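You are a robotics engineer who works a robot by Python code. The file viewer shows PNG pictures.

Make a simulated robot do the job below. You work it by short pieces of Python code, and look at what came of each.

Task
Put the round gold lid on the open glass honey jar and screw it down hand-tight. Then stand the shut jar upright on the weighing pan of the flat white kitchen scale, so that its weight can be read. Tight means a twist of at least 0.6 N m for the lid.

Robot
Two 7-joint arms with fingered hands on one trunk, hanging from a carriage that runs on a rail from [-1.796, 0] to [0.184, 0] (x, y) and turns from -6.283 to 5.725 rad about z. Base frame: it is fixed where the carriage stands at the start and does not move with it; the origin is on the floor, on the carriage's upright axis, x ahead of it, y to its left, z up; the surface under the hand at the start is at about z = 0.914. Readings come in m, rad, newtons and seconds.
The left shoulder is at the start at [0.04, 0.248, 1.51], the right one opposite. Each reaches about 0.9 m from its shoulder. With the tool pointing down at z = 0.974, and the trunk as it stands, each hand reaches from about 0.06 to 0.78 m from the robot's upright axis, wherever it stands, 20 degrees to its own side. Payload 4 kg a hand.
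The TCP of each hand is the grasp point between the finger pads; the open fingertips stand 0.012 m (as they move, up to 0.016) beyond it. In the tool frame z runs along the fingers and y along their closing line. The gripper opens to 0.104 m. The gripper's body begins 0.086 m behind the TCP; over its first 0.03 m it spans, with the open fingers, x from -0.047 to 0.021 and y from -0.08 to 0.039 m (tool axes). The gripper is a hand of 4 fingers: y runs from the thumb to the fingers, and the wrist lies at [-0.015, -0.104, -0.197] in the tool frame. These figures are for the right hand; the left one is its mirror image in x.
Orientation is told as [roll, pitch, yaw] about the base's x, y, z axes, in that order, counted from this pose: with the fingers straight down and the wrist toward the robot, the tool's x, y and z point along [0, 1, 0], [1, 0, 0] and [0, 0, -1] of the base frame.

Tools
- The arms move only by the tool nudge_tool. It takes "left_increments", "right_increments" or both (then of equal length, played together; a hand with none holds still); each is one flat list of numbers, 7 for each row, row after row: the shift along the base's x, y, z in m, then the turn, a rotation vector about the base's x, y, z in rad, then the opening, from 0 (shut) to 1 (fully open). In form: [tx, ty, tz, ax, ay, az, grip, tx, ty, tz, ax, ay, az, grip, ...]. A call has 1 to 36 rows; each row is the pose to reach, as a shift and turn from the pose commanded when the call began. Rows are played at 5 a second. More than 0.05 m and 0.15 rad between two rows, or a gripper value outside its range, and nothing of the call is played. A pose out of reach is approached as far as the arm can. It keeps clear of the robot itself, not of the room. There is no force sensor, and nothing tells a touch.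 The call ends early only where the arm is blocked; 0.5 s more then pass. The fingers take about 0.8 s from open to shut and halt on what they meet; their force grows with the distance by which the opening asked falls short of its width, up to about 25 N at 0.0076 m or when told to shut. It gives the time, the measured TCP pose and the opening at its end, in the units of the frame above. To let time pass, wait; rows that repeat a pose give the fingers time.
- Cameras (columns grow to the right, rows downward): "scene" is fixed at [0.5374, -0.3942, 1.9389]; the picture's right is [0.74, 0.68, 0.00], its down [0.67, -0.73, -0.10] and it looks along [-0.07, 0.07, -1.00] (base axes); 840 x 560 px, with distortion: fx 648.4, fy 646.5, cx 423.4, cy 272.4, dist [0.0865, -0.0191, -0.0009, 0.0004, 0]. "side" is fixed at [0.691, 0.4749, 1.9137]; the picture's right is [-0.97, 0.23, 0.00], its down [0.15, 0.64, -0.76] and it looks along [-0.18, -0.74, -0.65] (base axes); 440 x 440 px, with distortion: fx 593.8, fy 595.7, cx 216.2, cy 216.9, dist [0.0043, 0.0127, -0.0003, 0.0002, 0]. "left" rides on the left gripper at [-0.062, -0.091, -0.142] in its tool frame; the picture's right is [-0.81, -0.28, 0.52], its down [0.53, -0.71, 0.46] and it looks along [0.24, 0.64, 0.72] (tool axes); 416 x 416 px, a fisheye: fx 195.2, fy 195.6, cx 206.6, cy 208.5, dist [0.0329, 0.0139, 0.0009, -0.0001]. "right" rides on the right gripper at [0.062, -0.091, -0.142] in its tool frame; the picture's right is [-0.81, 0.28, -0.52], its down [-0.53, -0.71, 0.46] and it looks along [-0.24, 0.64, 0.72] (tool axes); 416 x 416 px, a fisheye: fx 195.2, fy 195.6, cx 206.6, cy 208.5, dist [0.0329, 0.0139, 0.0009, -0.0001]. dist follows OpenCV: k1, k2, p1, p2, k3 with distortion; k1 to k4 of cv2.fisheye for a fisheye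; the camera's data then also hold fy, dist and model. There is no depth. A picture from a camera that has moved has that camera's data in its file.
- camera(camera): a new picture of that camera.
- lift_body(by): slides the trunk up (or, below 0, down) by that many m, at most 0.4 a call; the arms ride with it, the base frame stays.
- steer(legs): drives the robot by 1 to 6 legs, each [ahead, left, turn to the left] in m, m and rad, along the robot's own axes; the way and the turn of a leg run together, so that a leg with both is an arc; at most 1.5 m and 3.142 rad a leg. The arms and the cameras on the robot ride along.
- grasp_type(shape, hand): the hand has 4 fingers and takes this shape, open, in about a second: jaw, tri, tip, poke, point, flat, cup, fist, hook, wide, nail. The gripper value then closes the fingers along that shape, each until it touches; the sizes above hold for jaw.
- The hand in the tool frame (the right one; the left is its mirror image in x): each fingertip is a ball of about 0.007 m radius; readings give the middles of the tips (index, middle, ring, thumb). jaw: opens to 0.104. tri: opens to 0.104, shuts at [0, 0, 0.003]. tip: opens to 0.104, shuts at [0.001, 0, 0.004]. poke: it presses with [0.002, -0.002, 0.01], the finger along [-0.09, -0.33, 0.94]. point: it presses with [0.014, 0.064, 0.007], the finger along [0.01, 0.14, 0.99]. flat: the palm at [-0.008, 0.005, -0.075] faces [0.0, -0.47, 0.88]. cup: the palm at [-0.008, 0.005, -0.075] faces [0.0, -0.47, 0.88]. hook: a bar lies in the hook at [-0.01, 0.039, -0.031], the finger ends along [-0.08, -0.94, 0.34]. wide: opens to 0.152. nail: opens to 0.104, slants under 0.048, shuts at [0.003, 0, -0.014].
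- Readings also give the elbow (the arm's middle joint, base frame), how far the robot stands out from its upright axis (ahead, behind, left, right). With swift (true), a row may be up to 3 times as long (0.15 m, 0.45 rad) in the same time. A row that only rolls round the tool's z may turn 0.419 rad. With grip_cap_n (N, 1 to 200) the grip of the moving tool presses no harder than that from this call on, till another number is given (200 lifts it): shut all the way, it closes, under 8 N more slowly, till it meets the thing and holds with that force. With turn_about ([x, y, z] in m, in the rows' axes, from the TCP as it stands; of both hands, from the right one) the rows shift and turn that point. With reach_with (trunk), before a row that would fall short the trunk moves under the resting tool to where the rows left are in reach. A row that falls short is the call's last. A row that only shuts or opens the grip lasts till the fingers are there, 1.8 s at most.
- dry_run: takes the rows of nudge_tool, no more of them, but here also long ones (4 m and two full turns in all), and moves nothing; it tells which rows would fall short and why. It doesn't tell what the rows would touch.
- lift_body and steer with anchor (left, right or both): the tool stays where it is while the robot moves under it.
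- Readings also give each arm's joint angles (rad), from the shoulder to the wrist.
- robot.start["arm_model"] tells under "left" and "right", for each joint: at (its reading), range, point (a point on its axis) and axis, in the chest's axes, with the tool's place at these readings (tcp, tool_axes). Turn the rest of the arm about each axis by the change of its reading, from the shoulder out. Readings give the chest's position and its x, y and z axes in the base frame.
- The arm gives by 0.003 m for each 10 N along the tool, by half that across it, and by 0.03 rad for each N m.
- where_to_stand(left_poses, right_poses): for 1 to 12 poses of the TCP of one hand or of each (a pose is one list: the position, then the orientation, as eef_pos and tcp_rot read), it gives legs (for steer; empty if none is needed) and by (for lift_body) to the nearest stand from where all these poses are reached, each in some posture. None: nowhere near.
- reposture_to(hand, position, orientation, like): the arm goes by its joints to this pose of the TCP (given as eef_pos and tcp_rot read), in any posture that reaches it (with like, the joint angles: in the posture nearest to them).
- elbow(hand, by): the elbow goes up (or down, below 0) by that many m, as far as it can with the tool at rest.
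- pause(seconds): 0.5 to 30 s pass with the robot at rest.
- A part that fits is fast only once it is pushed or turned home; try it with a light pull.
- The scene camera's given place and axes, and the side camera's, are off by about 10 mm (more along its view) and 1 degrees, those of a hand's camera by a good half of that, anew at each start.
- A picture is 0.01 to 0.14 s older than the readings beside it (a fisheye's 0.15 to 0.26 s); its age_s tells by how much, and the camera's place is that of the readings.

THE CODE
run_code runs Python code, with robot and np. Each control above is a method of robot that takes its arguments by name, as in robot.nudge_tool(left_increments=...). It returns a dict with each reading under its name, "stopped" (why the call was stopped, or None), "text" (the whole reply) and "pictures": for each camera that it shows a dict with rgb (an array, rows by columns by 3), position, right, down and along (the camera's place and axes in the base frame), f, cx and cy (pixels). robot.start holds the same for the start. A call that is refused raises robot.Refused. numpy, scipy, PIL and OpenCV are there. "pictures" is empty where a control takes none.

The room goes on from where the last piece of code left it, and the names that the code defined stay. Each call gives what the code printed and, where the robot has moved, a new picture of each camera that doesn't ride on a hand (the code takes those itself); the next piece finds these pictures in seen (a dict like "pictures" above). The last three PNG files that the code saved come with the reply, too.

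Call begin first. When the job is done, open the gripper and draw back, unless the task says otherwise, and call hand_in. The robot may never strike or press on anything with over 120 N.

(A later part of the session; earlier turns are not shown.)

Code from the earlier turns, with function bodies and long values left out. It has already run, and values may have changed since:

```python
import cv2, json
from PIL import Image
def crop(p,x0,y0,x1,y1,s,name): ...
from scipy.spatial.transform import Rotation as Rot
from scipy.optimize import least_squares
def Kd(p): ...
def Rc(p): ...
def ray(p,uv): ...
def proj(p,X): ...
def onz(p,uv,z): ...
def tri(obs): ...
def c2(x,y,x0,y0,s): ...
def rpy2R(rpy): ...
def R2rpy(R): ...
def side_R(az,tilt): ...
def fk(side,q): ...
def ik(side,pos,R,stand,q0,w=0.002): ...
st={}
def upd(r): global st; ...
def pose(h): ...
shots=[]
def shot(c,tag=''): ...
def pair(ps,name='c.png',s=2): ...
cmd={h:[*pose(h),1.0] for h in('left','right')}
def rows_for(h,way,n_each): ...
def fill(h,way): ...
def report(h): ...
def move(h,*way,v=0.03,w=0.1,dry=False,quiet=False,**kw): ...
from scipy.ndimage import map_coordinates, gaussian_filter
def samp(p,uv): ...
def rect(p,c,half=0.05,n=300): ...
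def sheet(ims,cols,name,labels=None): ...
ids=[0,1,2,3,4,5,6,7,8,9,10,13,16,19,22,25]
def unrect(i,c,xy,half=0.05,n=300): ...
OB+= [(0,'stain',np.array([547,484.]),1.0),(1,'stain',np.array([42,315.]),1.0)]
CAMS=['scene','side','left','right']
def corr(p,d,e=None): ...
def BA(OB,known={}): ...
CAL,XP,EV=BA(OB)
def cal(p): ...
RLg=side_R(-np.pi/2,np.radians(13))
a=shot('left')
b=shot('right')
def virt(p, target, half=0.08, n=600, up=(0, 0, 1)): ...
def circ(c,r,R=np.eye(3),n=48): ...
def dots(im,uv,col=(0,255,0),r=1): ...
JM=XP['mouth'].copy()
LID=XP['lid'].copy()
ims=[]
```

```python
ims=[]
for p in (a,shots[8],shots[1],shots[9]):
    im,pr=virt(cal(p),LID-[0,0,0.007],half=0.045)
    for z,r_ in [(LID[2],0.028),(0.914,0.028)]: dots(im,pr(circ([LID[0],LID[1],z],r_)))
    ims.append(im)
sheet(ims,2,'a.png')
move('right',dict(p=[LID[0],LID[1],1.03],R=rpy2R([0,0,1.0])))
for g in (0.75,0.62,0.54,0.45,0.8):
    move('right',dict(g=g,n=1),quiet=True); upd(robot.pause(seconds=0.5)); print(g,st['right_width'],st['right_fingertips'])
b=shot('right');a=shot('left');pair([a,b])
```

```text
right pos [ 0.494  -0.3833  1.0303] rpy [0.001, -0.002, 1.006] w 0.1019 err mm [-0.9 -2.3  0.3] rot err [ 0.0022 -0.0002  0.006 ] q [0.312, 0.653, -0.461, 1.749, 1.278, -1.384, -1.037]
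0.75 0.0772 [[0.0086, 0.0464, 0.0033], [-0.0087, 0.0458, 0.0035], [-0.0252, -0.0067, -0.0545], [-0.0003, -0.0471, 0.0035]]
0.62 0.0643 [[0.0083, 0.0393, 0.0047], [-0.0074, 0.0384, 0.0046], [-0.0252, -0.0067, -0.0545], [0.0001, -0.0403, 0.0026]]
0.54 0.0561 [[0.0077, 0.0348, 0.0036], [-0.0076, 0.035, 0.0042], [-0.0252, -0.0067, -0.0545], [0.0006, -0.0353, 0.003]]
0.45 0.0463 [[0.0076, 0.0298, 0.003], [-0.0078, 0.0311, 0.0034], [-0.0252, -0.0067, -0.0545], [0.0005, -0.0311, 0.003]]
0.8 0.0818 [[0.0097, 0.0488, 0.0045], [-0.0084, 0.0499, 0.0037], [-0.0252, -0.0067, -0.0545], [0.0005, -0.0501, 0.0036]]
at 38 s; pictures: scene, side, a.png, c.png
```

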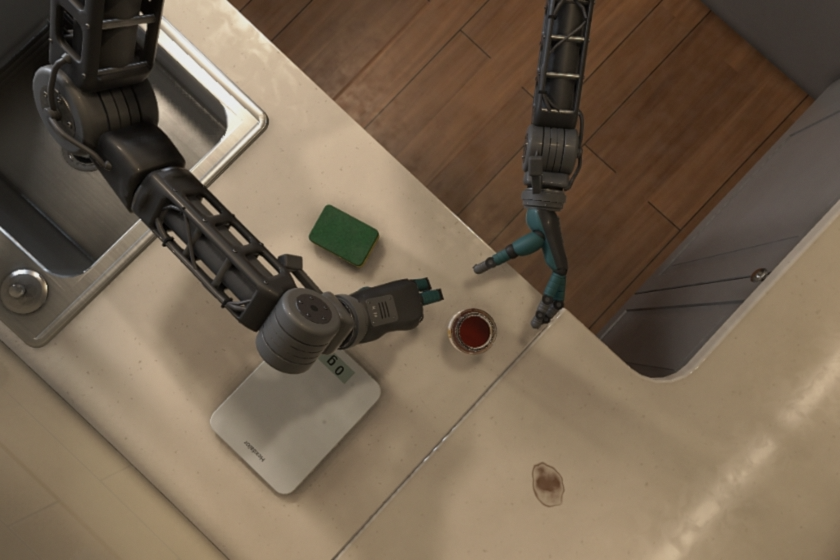

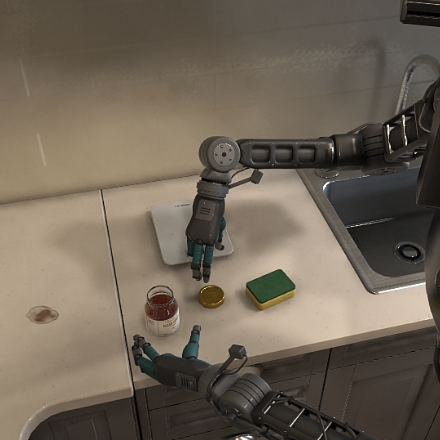

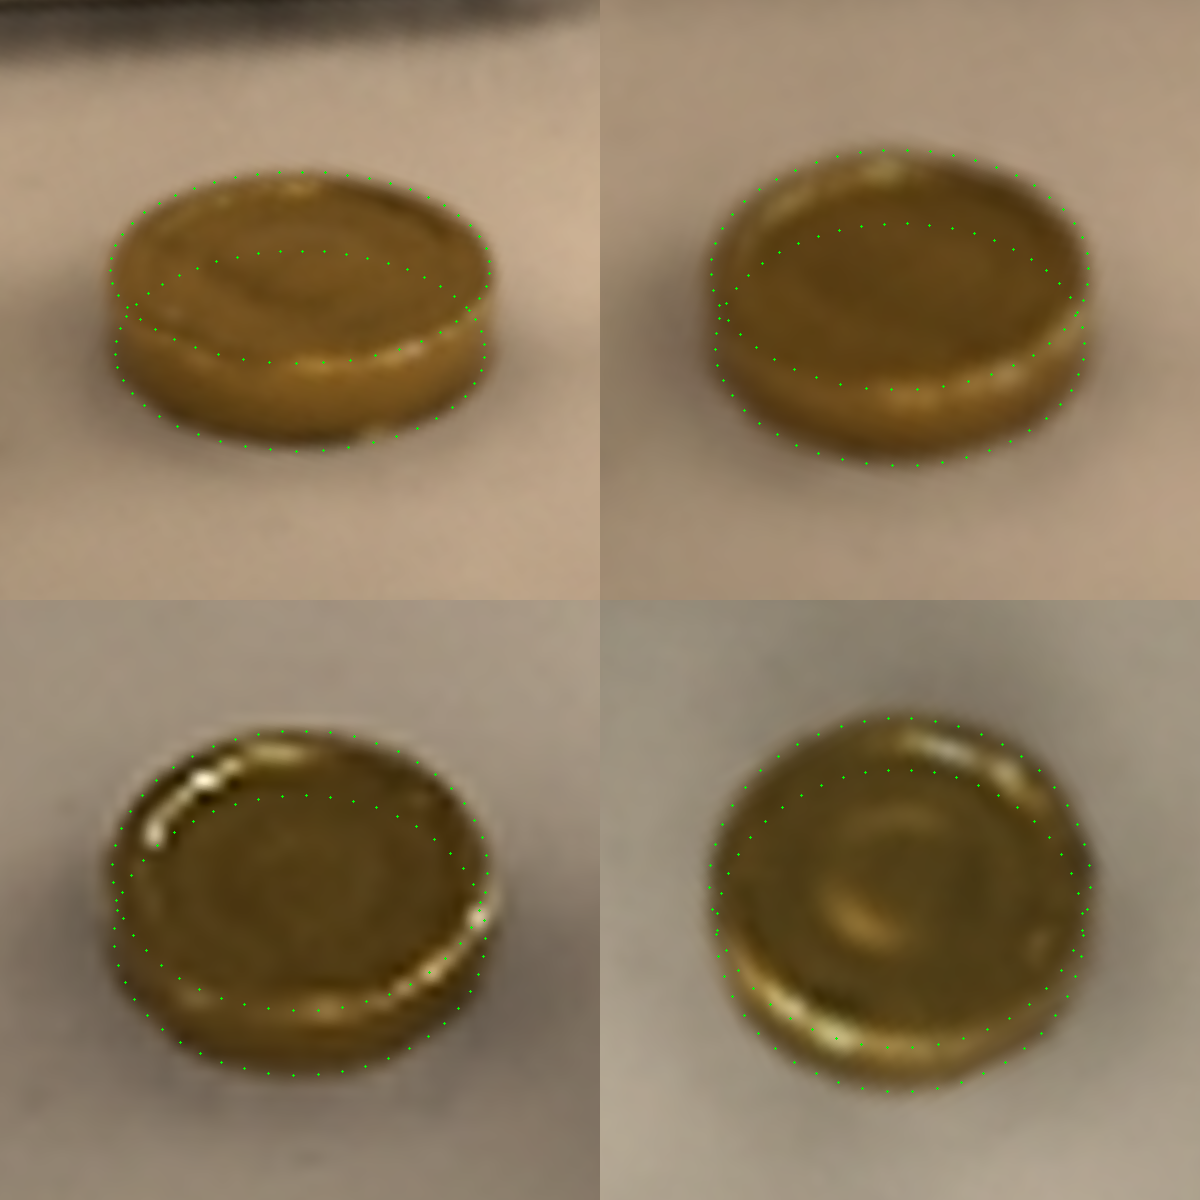

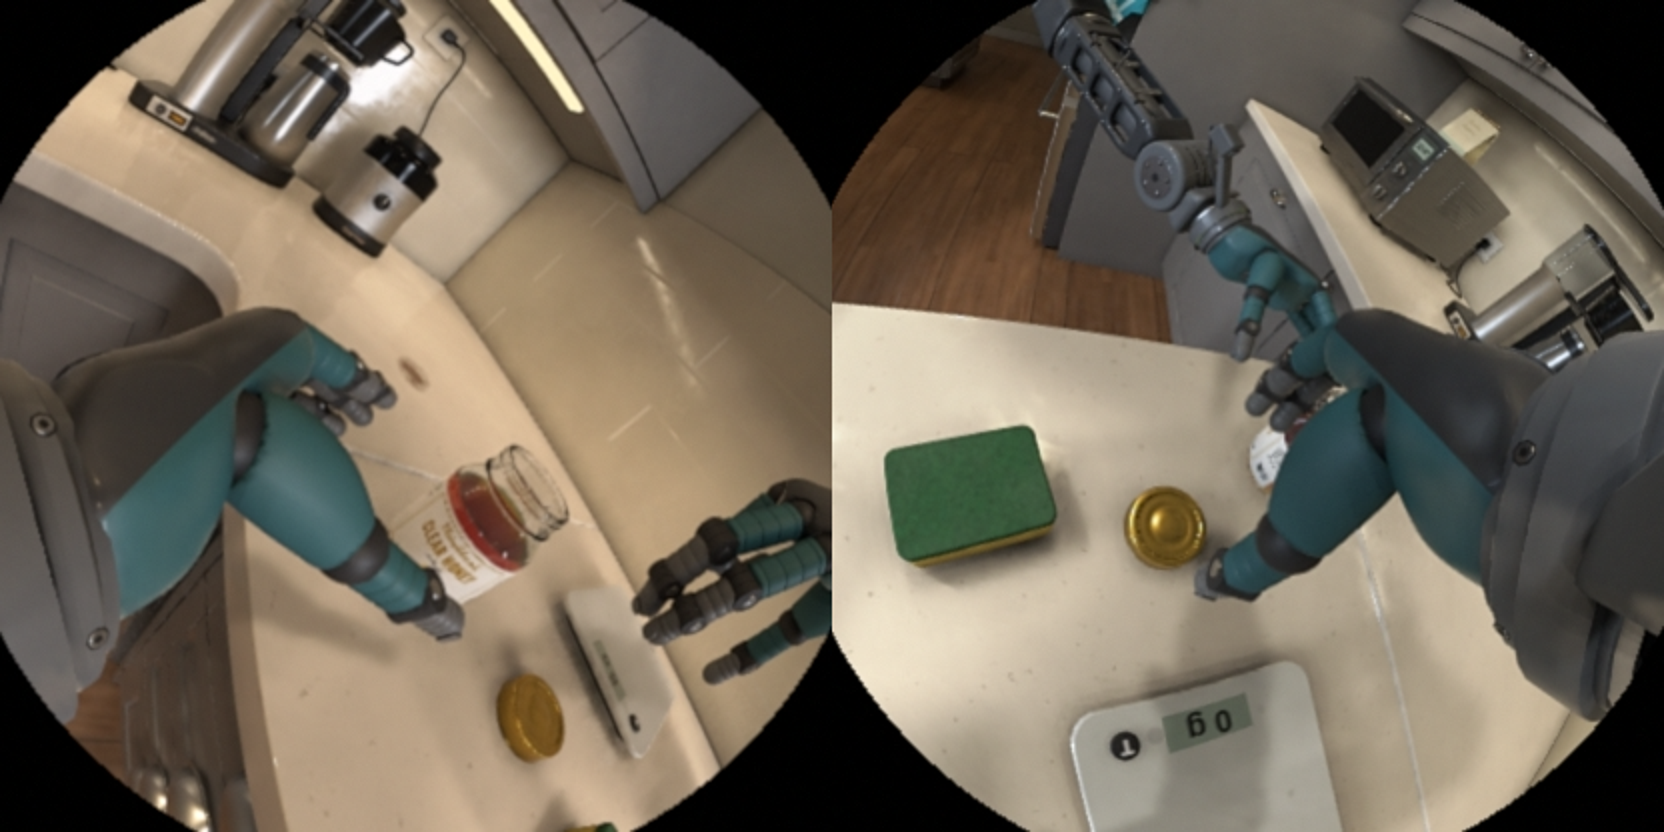

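```python
def servo(h,p,R=None,tol=0.0005,k=2):
    # correct the command so that the measured pose is the wanted one
    for _ in range(k):
        pm,Rm=pose(h); d=np.array(p)-pm
        dr=np.zeros(3) if R is None else Rot.from_matrix(R@Rm.T).as_rotvec()
        if np.abs(d).max()<tol and np.abs(dr).max()<0.004: break
        assert np.linalg.norm(d)<0.008 and np.linalg.norm(dr)<0.05
        move(h,dict(d=d,R=Rot.from_rotvec(dr).as_matrix()@cmd[h][1],n=2),quiet=True)
    report(h)
R1=rpy2R([0,0,1.0])
move('right',dict(p=[LID[0]+0.0008,LID[1]+0.0015,0.945],R=R1),v=0.015)
servo('right',[LID[0],LID[1],0.945],R1)
move('right',dict(d=[0,0,-0.018]),v=0.005)
upd(robot.pause(seconds=0.5)); report('right')
def view(p,target,half,rings=(),tips=(),n=600,up=(0,0,1)):
    im,pr=virt(cal(p),target,half=half,n=n,up=up)
    for rg in rings: dots(im,pr(circ(*rg[:3])),col=rg[3] if len(rg)>3 else (0,255,0))
    for h in tips:
        pp,RR=pose(h); dots(im,pr(pp+np.array(st[h+'_fingertips'])@RR.T),col=(255,0,0),r=3)
    return im
b=shot('right');a=shot('left');c=shot('side')
sheet([view(p,LID,0.07,[(LID,0.0285)],['right']) for p in(a,b,c)],3,'a.png')
```

```text
right pos [ 0.496  -0.3804  0.9436] rpy [0.004, -0.003, 1.003] w 0.0818 err mm [ 0.3 -0.9 -1.4] rot err [0.0047 0.0018 0.003 ] q [0.274, 0.579, -0.518, 1.555, 1.232, -1.255, -1.194]
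right pos [ 0.4956 -0.3802  0.9464] rpy [-0.002, -0.002, 0.998] w 0.0818 err mm [ 0.4 -1.2 -0.7] rot err [ 0.0031 -0.0044 -0.003 ] q [0.269, 0.585, -0.515, 1.569, 1.229, -1.253, -1.183]
right pos [ 0.4954 -0.3802  0.9283] rpy [-0.002, -0.002, 0.998] w 0.0818 err mm [ 0.2 -1.2 -0.8] rot err [ 0.0031 -0.0044 -0.003 ] q [0.267, 0.567, -0.525, 1.52, 1.225, -1.227, -1.222]
right pos [ 0.4954 -0.3804  0.9285] rpy [-0.002, -0.002, 0.998] w 0.0818 err mm [ 0.2 -1.4 -0.6] rot err [ 0.0031 -0.0044 -0.003 ] q [0.267, 0.567, -0.524, 1.52, 1.225, -1.227, -1.22]
at 44 s; pictures: scene, side, a.png
```

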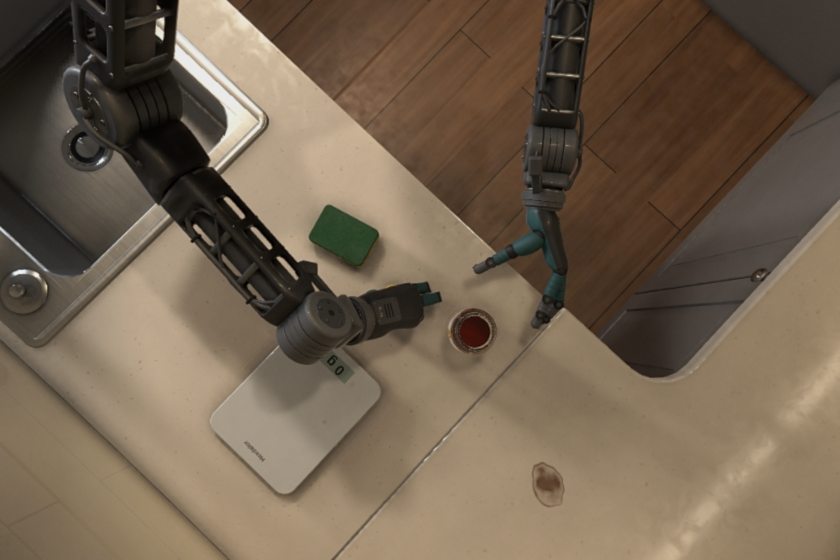

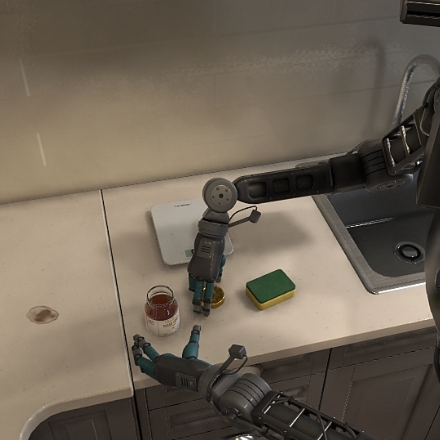

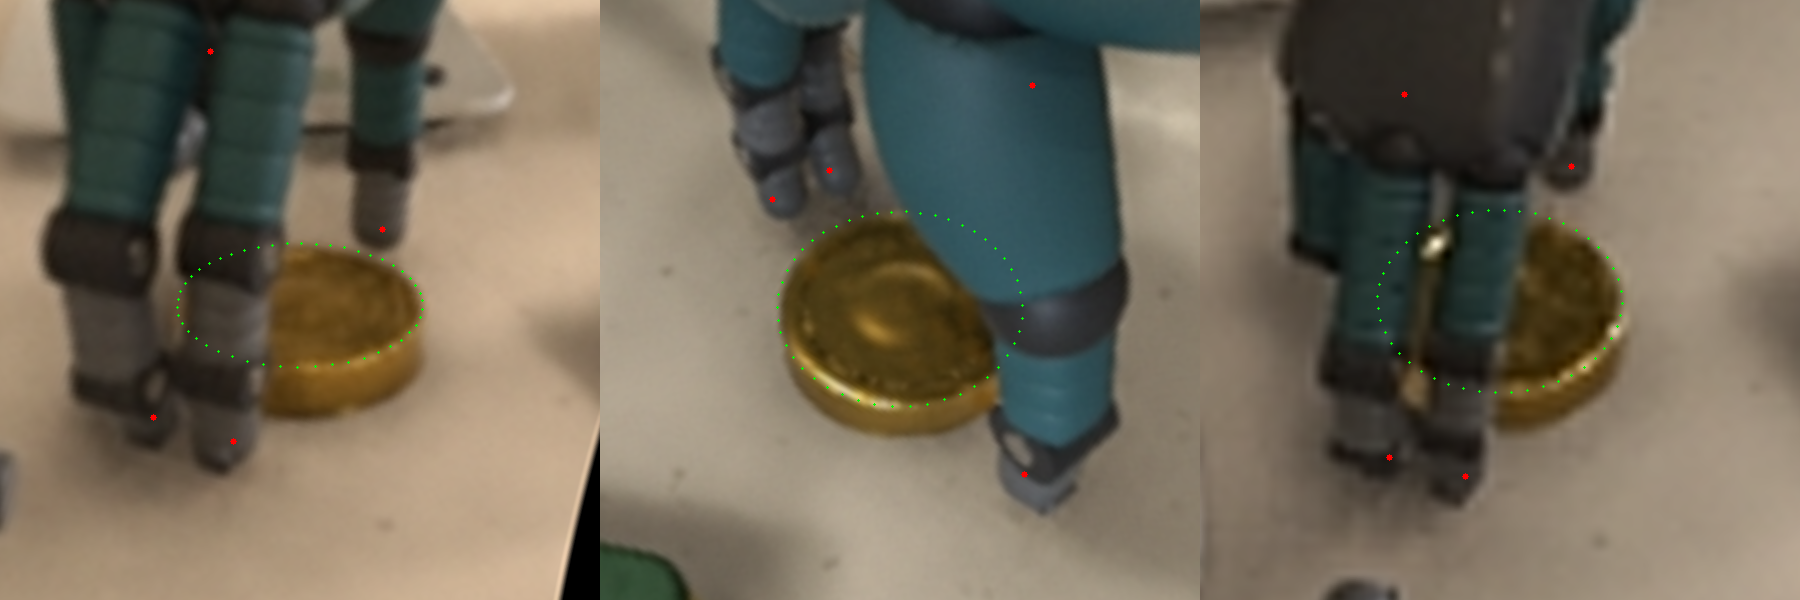

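```python
move('right',dict(d=[-0.0003,-0.0004,-0.002],n=2))
move('right',dict(g=0.64,n=3),grip_cap_n=10)
print(st['right_fingertips'])
move('right',dict(g=0.0,n=1),dict(n=4),grip_cap_n=10)
print(st['right_fingertips'])
b=shot('right');a=shot('left');c=shot('side')
sheet([view(p,LID,0.07,[(LID,0.0285)],['right']) for p in(a,b,c)],3,'a.png')
```

```text
right pos [ 0.4954 -0.3802  0.9263] rpy [-0.002, -0.002, 0.998] w 0.0818 err mm [ 0.5 -0.8 -0.8] rot err [ 0.0031 -0.0044 -0.003 ] q [0.264, 0.565, -0.525, 1.518, 1.225, -1.223, -1.225]
right pos [ 0.4951 -0.3805  0.9266] rpy [-0.002, -0.002, 0.998] w 0.0668 err mm [ 0.2 -1.1 -0.5] rot err [ 0.0031 -0.0044 -0.003 ] q [0.264, 0.567, -0.525, 1.518, 1.225, -1.225, -1.223]
[[0.0091, 0.0402, 0.0048], [-0.009, 0.0405, 0.0037], [-0.0252, -0.0067, -0.0545], [-0.0002, -0.0429, 0.0035]]
right pos [ 0.4951 -0.3805  0.9266] rpy [-0.002, -0.002, 0.998] w 0.0519 err mm [ 0.2 -1.1 -0.5] rot err [ 0.0031 -0.0044 -0.003 ] q [0.264, 0.567, -0.525, 1.518, 1.225, -1.225, -1.223]
[[0.0084, 0.0317, 0.004], [-0.0096, 0.0328, 0.004], [-0.0255, -0.0059, -0.0639], [-0.0002, -0.0353, 0.0034]]
at 47 s; pictures: scene, side, a.png
```

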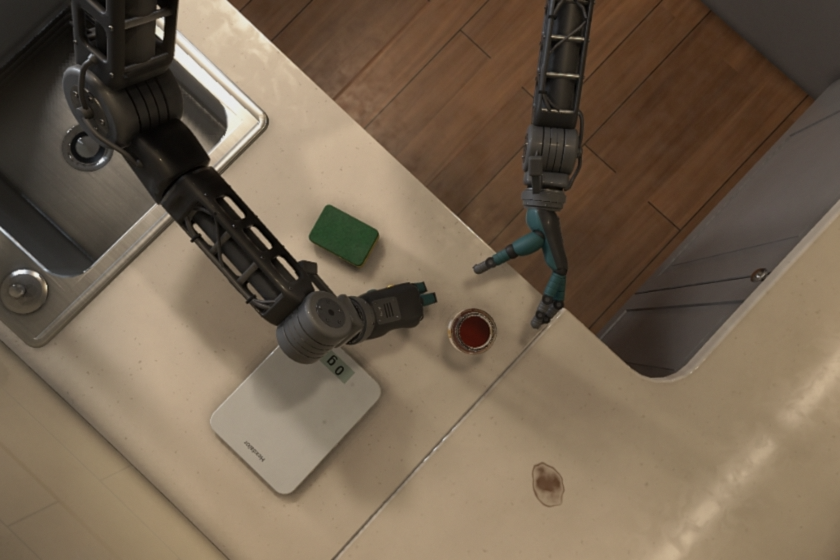

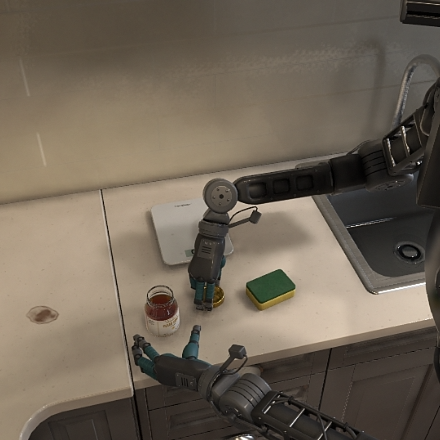

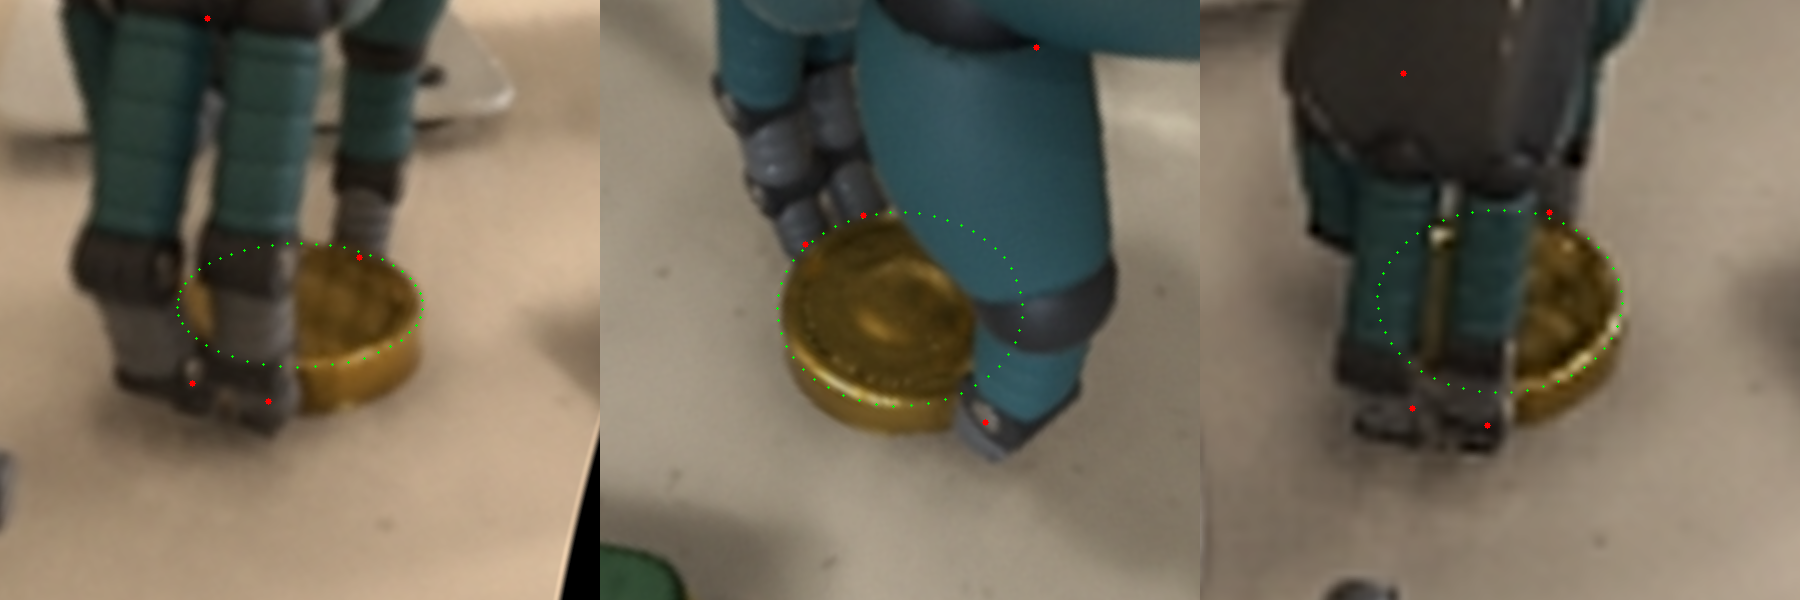

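```python
pg,Rg=pose('right'); lid_in_tool=Rg.T@(LID-pg); print(lid_in_tool)
move('right',dict(d=[0,0,0.02],n=4),dict(d=[0,0,0.1]),v=0.02)
upd(robot.pause(seconds=0.5)); print(st['right_fingertips'])
def lidw():
    p,R=pose('right'); return p+R@lid_in_tool, R@Rg.T
b=shot('right');a=shot('left');c=shot('side')
Lc,LR=lidw()
sheet([view(p,Lc,0.05,[(Lc,0.0285,LR),(Lc-LR[:,2]*0.0146,0.0285,LR)],['right']) for p in(a,b,c)],3,'a.png')
```

```text
[-0.0001 -0.0006 -0.002 ]
right pos [ 0.4929 -0.3794  1.0466] rpy [-0.002, -0.002, 0.998] w 0.0519 err mm [-2.  -0.  -0.5] rot err [ 0.0031 -0.0044 -0.003 ] q [0.314, 0.656, -0.443, 1.791, 1.274, -1.407, -0.997]
[[0.0084, 0.0317, 0.004], [-0.0096, 0.0328, 0.004], [-0.0249, -0.0052, -0.0667], [-0.0002, -0.0353, 0.0034]]
at 50 s; pictures: scene, side, a.png
```

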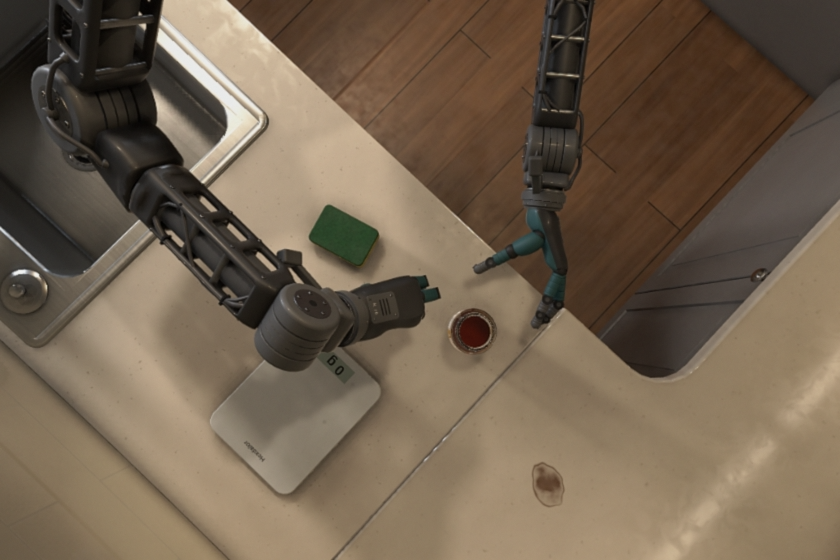

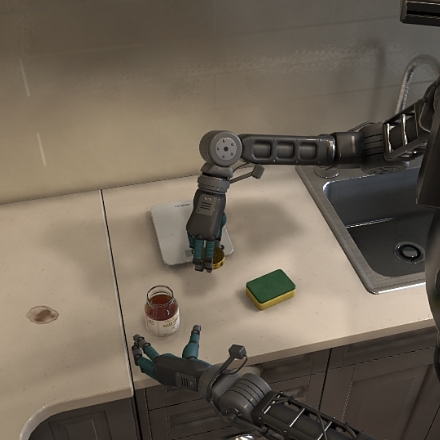

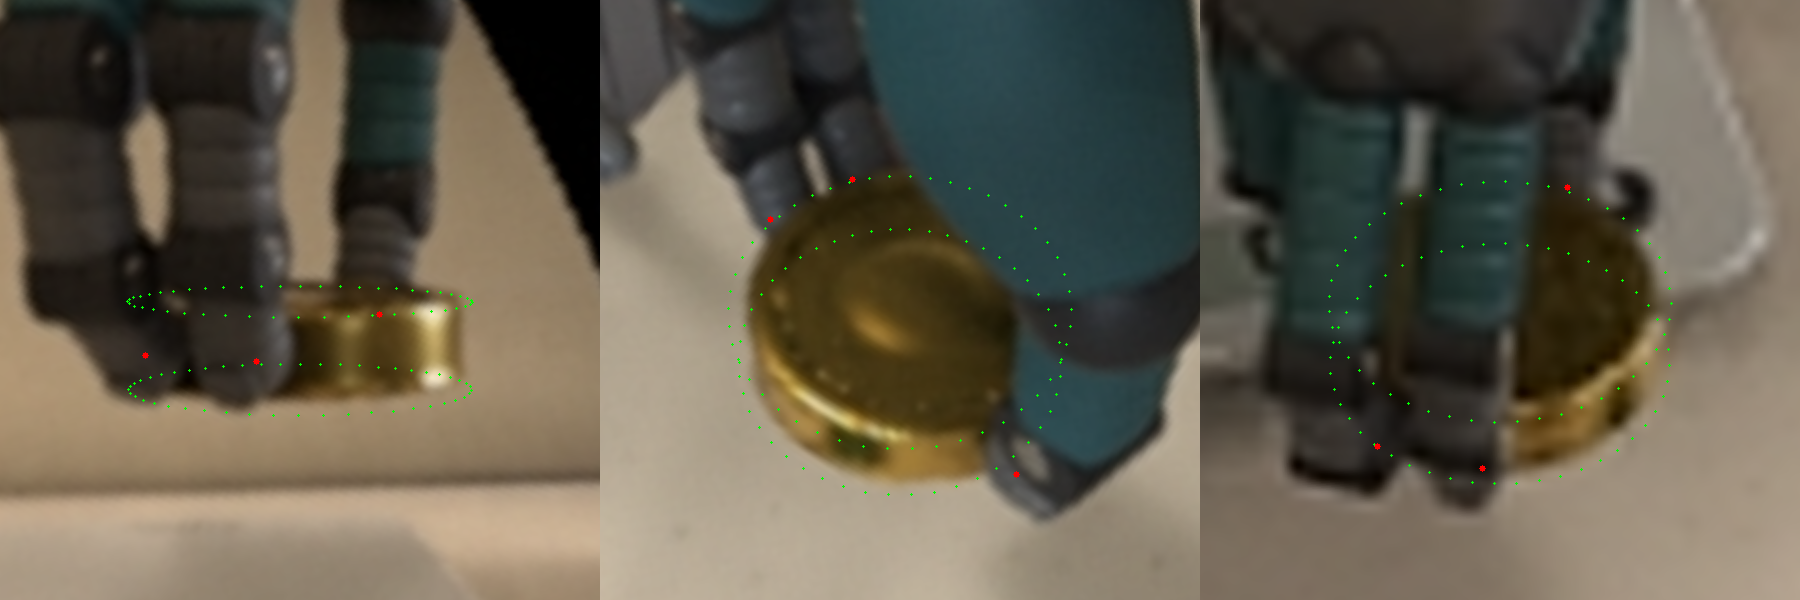

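```python
held=[(a,pose('right')),(b,pose('right'))]
move('left',dict(p=[JM[0]+0.0007,JM[1]+0.0005,0.963]),v=0.012)
upd(robot.pause(seconds=0.5)); report('left')
b=shot('right');a=shot('left');c=shot('side');d=shot('scene')
jr=[([JM[0],JM[1],JM[2]],0.026,np.eye(3)),([JM[0],JM[1],0.974],0.0355,np.eye(3))]
sheet([view(p,JM-[0,0,0.045],0.09,jr,['left'],up=(0,0,1) if p is not d else (0,1,0)) for p in(a,c,d)]+[view(b,Lc,0.05,[(Lc,0.0285,LR),(Lc-LR[:,2]*0.0146,0.0285,LR)],['right'])],2,'a.png')
```

```text
left pos [ 0.614  -0.3358  0.9633] rpy [-1.341, 0.003, -0.001] w 0.1038 err mm [ 1.1 -1.5  0.3] rot err [ 0.0029  0.003  -0.001 ] q [-0.021, -0.18, -0.377, 1.232, -0.038, 0.105, 1.292]
left pos [ 0.6136 -0.3354  0.9631] rpy [-1.341, 0.003, -0.001] w 0.1038 err mm [ 0.7 -1.1  0.1] rot err [ 0.0029  0.003  -0.001 ] q [-0.023, -0.18, -0.375, 1.234, -0.04, 0.103, 1.293]
at 53 s; pictures: scene, side, a.png
```

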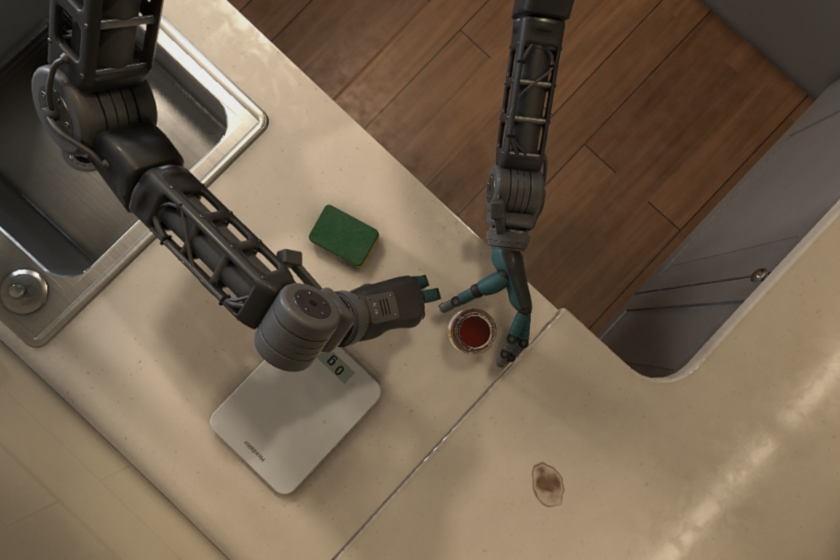

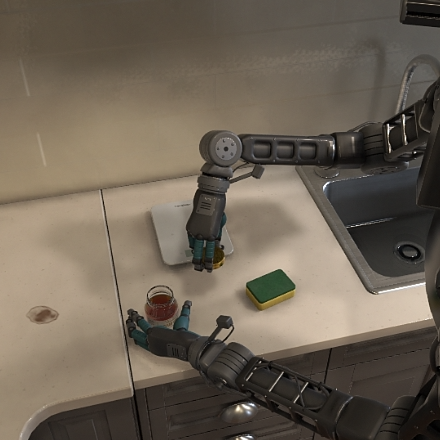

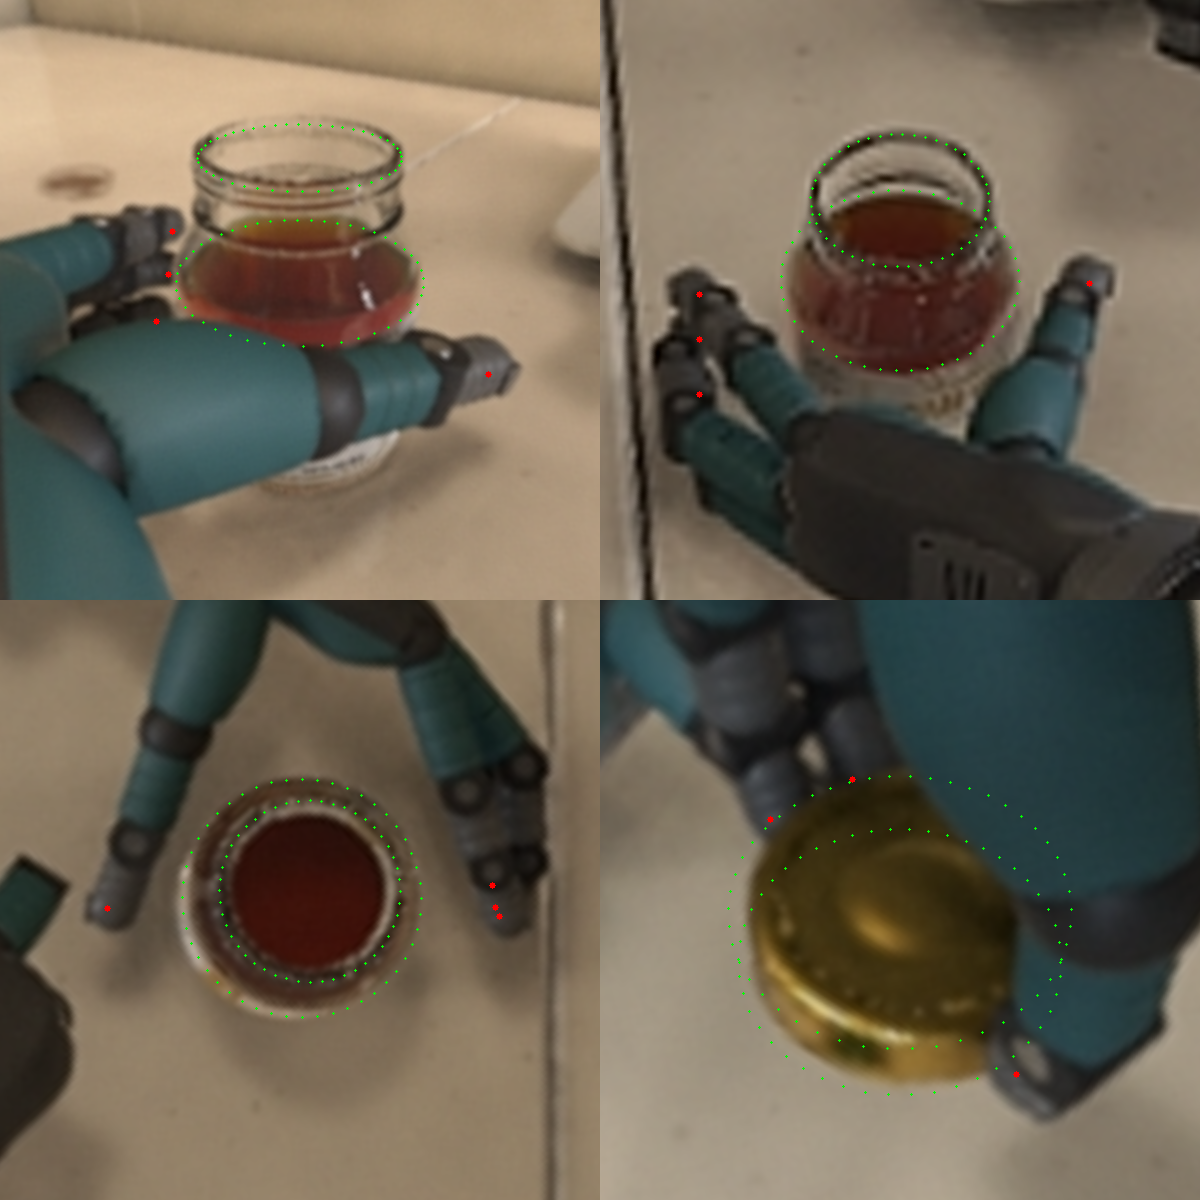

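```python
move('left',dict(d=[-0.0012,0,0],g=0.78,n=4),grip_cap_n=6); print(st['left_fingertips'])
move('left',dict(g=0.0,n=1),dict(n=5),grip_cap_n=6); print(st['left_fingertips'])
move('left',dict(g=0.0,n=5),grip_cap_n=200); print(st['left_fingertips'])
upd(robot.pause(seconds=0.5)); report('left')
b=shot('right');a=shot('left');c=shot('side');d=shot('scene')
sheet([view(p,JM-[0,0,0.045],0.07,jr,['left'],up=(0,0,1) if p is not d else (0,1,0)) for p in(a,c,d)],3,'a.png')
```

```text
left pos [ 0.6121 -0.3358  0.9629] rpy [-1.341, 0.003, -0.001] w 0.0851 err mm [ 0.4 -1.5 -0.1] rot err [ 0.0029  0.003  -0.001 ] q [-0.023, -0.173, -0.389, 1.232, 0.065, 0.106, 1.197]
[[-0.0057, 0.054, 0.0052], [0.0105, 0.0474, 0.0043], [0.0277, 0.0477, 0.0003], [-0.0004, -0.0457, 0.0034]]
left pos [ 0.6131 -0.3355  0.9625] rpy [-1.341, 0.003, -0.001] w 0.0626 err mm [ 1.4 -1.2 -0.5] rot err [ 0.0029  0.003  -0.001 ] q [-0.021, -0.175, -0.387, 1.23, 0.065, 0.108, 1.196]
[[-0.0064, 0.0363, 0.003], [0.0109, 0.0384, 0.0045], [0.0281, 0.038, -0.0004], [-0.0005, -0.0412, 0.0025]]
left pos [ 0.6128 -0.3356  0.9624] rpy [-1.339, 0.001, -0.002] w 0.0585 err mm [ 1.1 -1.3 -0.6] rot err [ 0.0049  0.001  -0.002 ] q [-0.021, -0.175, -0.387, 1.23, 0.063, 0.108, 1.196]
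[[-0.006, 0.0348, 0.0043], [0.0109, 0.0367, 0.0037], [0.0273, 0.0372, 0.0003], [-0.0008, -0.0397, 0.0035]]
left pos [ 0.6128 -0.3356  0.9624] rpy [-1.339, 0.001, -0.002] w 0.0584 err mm [ 1.1 -1.3 -0.6] rot err [ 0.0049  0.001  -0.002 ] q [-0.021, -0.175, -0.387, 1.23, 0.065, 0.108, 1.196]
at 59 s; pictures: scene, side, a.png
```

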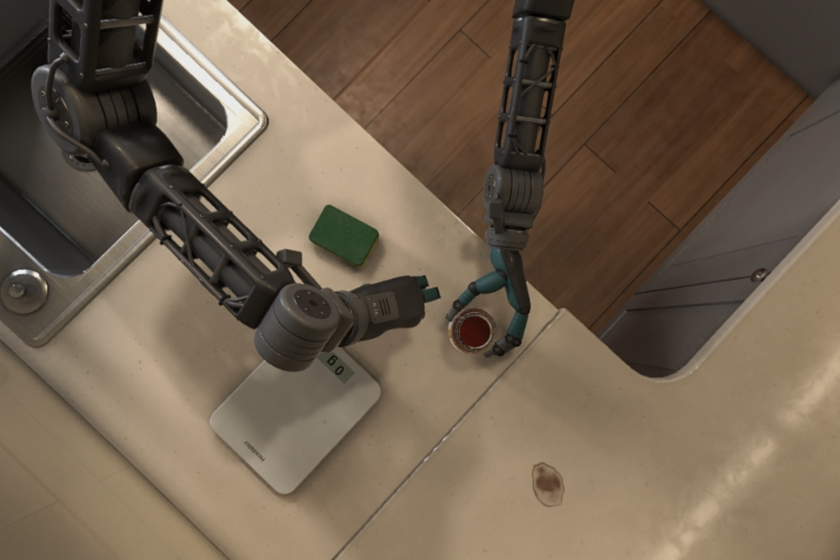

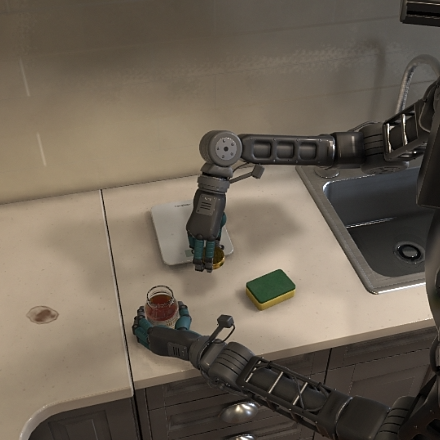

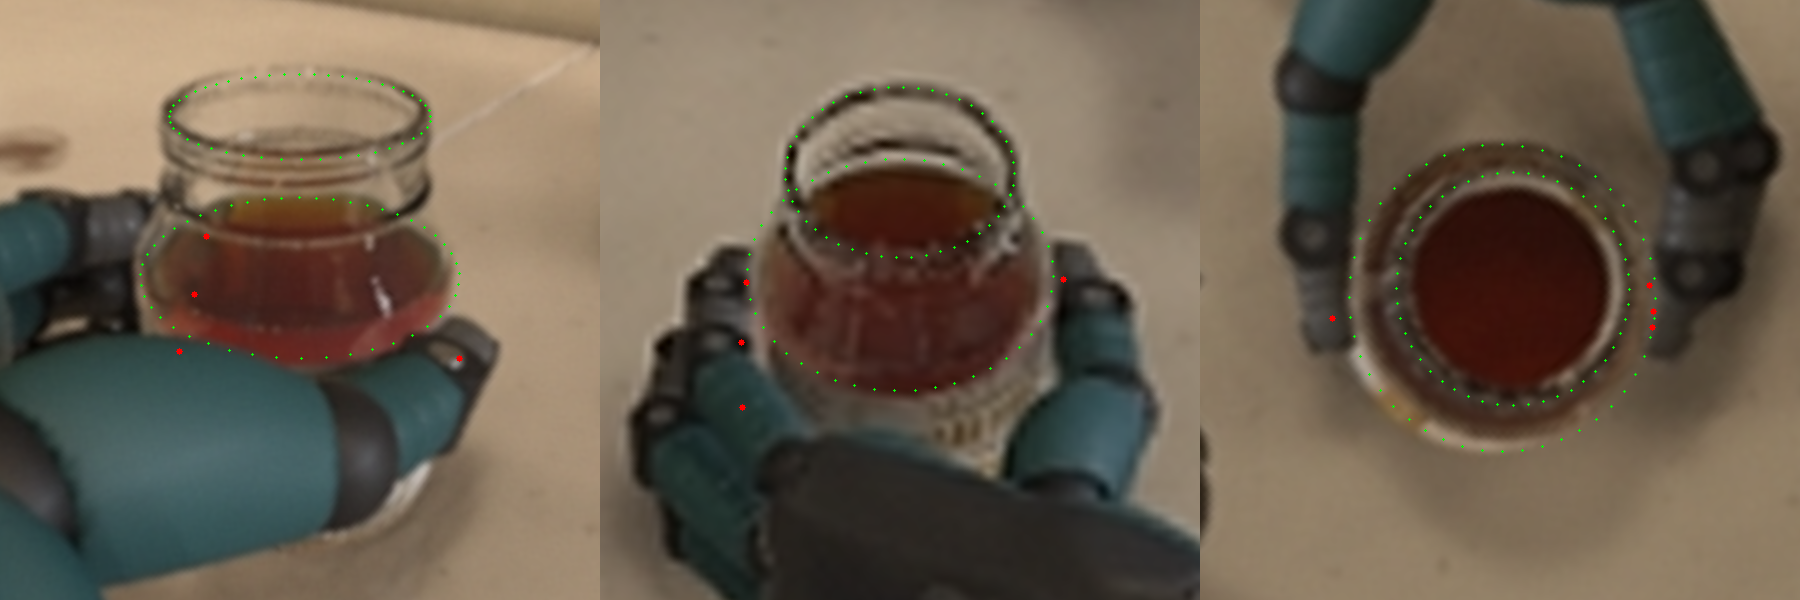

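```python
held=[]; ims=[]
move('right',dict(d=[0,0,0.015]),dict(p=[JM[0],JM[1],1.06]),v=0.02)
for y in (0.6,-0.1,-0.8):
    move('right',dict(p=[JM[0],JM[1],1.052],R=rpy2R([0,0,y])))
    upd(robot.pause(seconds=0.5))
    a=shot('left');b=shot('right');c=shot('side'); Lc,LR=lidw()
    for p in(a,b,c):
        held.append((p,pose('right'))); ims.append(view(p,Lc-[0,0,0.007],0.045,[(Lc,0.0285,LR),(Lc-LR[:,2]*0.0146,0.0285,LR)],n=500))
sheet(ims,3,'a.png')
```

```text
right pos [ 0.6117 -0.336   1.0584] rpy [0.0, -0.002, 0.998] w 0.0516 err mm [-0.5 -1.2 -1.6] rot err [ 0.0042 -0.0027 -0.003 ] q [0.614, 0.377, -0.604, 1.461, 1.161, -1.415, -0.96]
right pos [ 0.6122 -0.3365  1.0504] rpy [0.003, 0.002, 0.598] w 0.0516 err mm [ 0.  -1.7 -1.6] rot err [ 0.0014  0.0033 -0.002 ] q [0.489, 0.4, -0.571, 1.627, 0.923, -1.269, -0.538]
right pos [ 0.6117 -0.3365  1.0501] rpy [0.006, -0.002, -0.101] w 0.0508 err mm [-0.5 -1.7 -1.9] rot err [ 0.0058 -0.0026 -0.001 ] q [0.328, 0.291, -0.529, 1.81, 0.309, -1.295, 0.209]
right pos [ 0.6112 -0.3362  1.0499] rpy [0.004, -0.002, -0.798] w 0.0508 err mm [-1.  -1.4 -2.1] rot err [ 0.0014 -0.0043  0.002 ] q [0.384, 0.209, -0.684, 1.775, -0.129, -1.573, 0.96]
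at 67 s; pictures: scene, side, a.png
```

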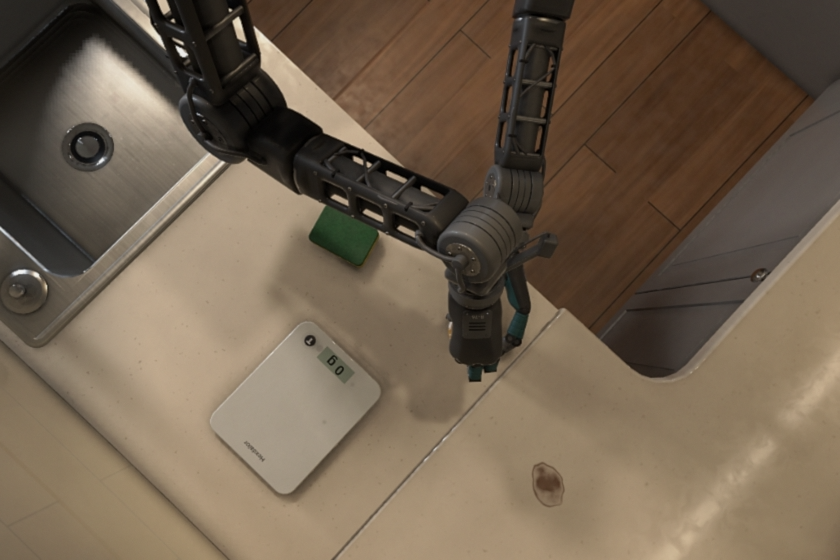

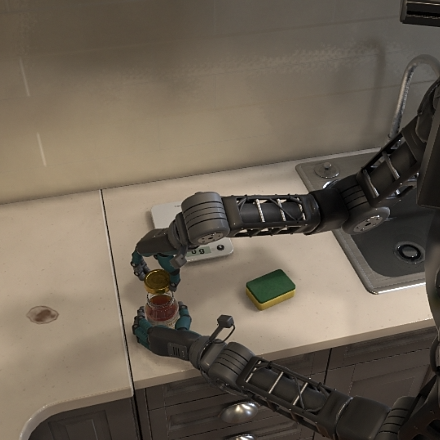

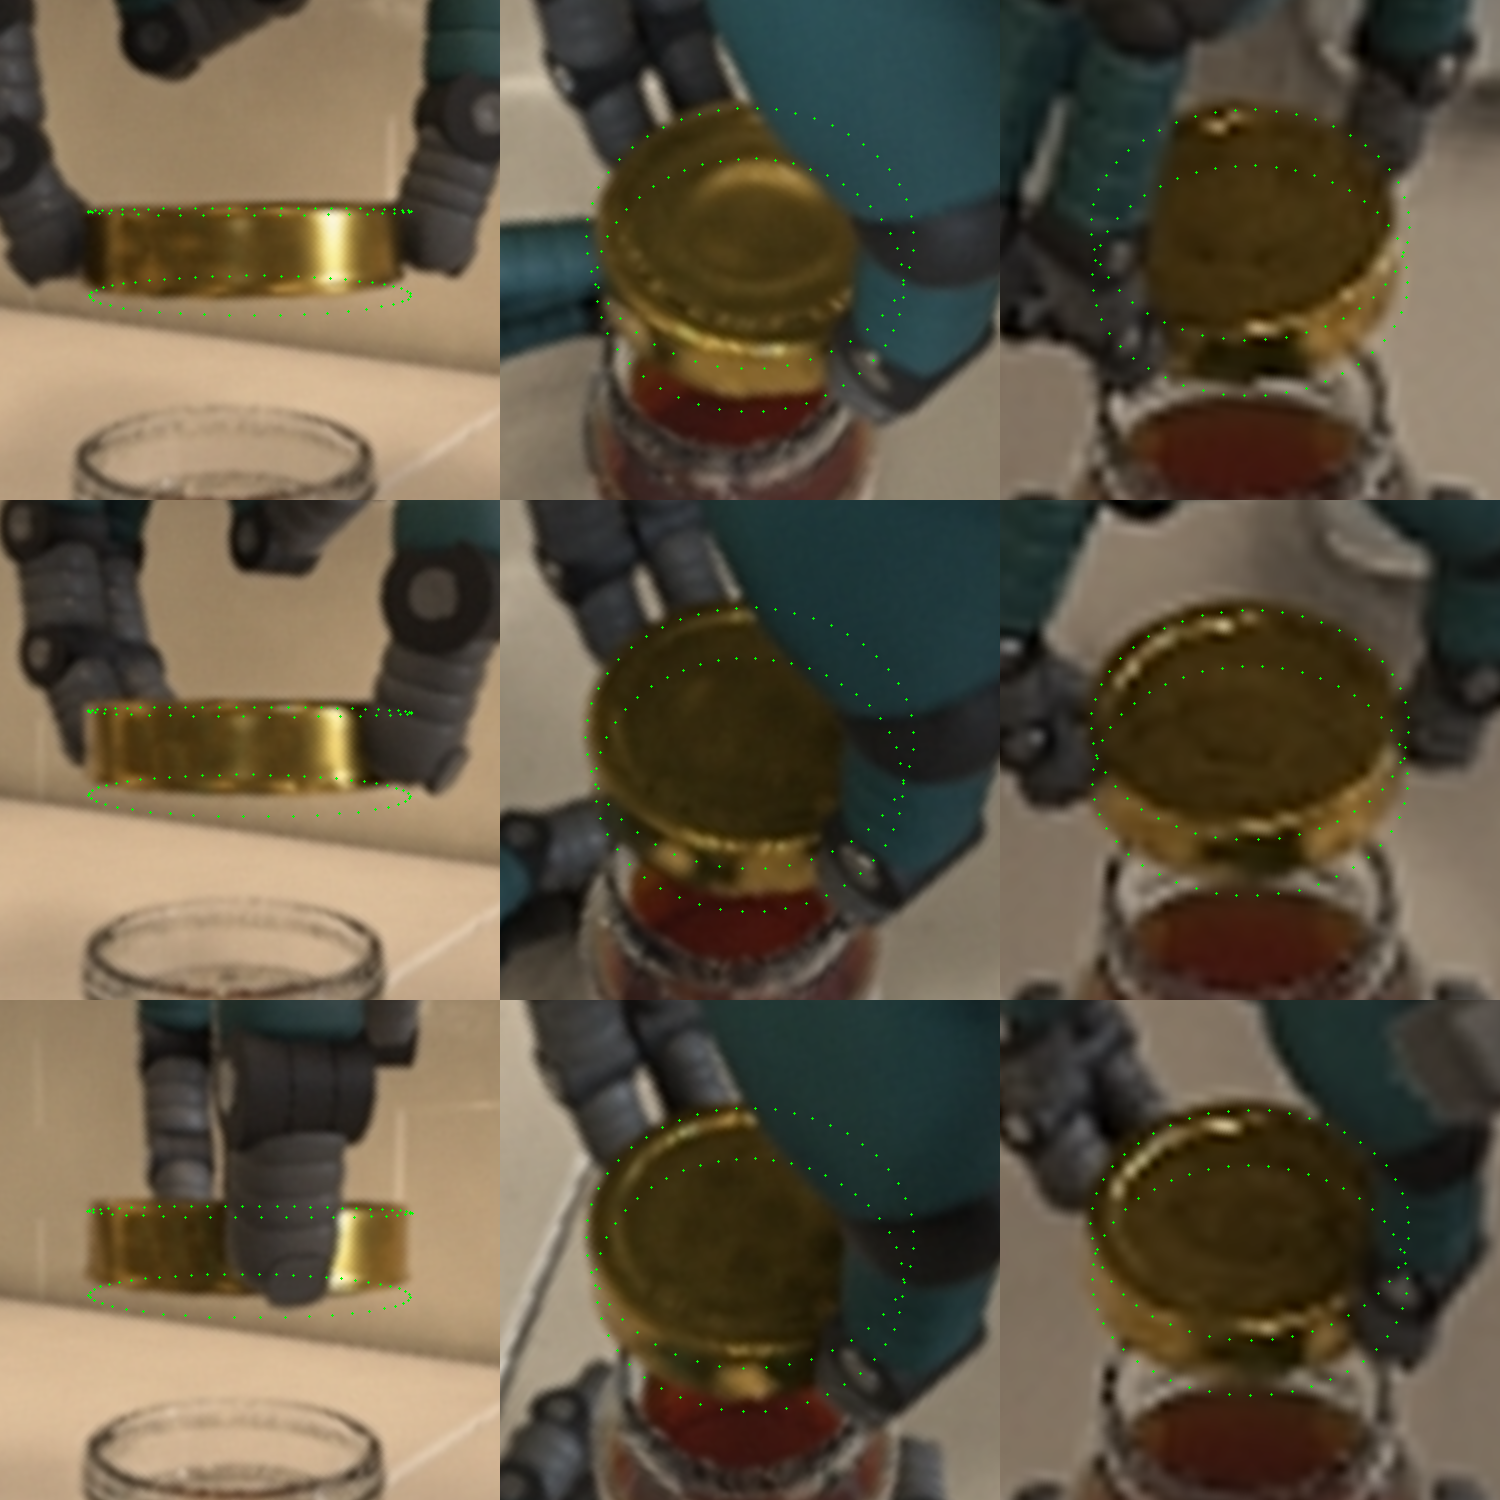

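```python
print(st['right_fingertips'])
R1=rpy2R([0,0,0.7])
move('right',dict(p=[JM[0]+0.0003,JM[1]+0.0015,1.045],R=R1),dict(d=[0,0,-0.014],n=4))
servo('right',[JM[0]+0.0003,JM[1]+0.0003,1.028],R1)
upd(robot.pause(seconds=0.5)); print(st['right_fingertips'])
LH=0.0132
lid_in_tool=np.array([0,0,-0.003])
def lidw():
    p,R=pose('right'); return p+R@lid_in_tool, R@np.diag([1,-1,-1.])
def look(name='a.png',half=0.045,n=600,rings=True):
    a=shot('left');b=shot('right');c=shot('side'); Lc,LR=lidw()
    rg=[(Lc,0.0285,LR),(Lc-LR[:,2]*LH,0.0285,LR),(JM,0.0265,np.eye(3),(0,200,255)),(JM-[0,0,0.015],0.027,np.eye(3),(0,200,255))] if rings else []
    sheet([view(p,JM,half,rg,n=n) for p in(a,b,c)],3,name); return a,b,c
a,b,c=look()
```

```text
[[0.0084, 0.0317, 0.004], [-0.0092, 0.033, 0.0042], [-0.0242, -0.0039, -0.0661], [-0.0016, -0.0357, 0.0029]]
right pos [ 0.6125 -0.3356  1.0287] rpy [-0.002, -0.001, 0.703] w 0.0508 err mm [ 0.  -2.3 -2.3] rot err [-0.0009 -0.0021  0.003 ] q [0.595, 0.497, -0.764, 1.548, 1.101, -1.141, -0.614]
right pos [ 0.6125 -0.3352  1.0283] rpy [0.007, -0.002, 0.696] w 0.0508 err mm [-0.5 -1.9 -1.6] rot err [ 0.0041 -0.0018  0.002 ] q [0.595, 0.494, -0.763, 1.545, 1.101, -1.141, -0.606]
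[[0.0084, 0.0317, 0.004], [-0.0092, 0.033, 0.0042], [-0.0242, -0.0039, -0.0661], [-0.0004, -0.0349, 0.0025]]
at 74 s; pictures: scene, side, a.png
```

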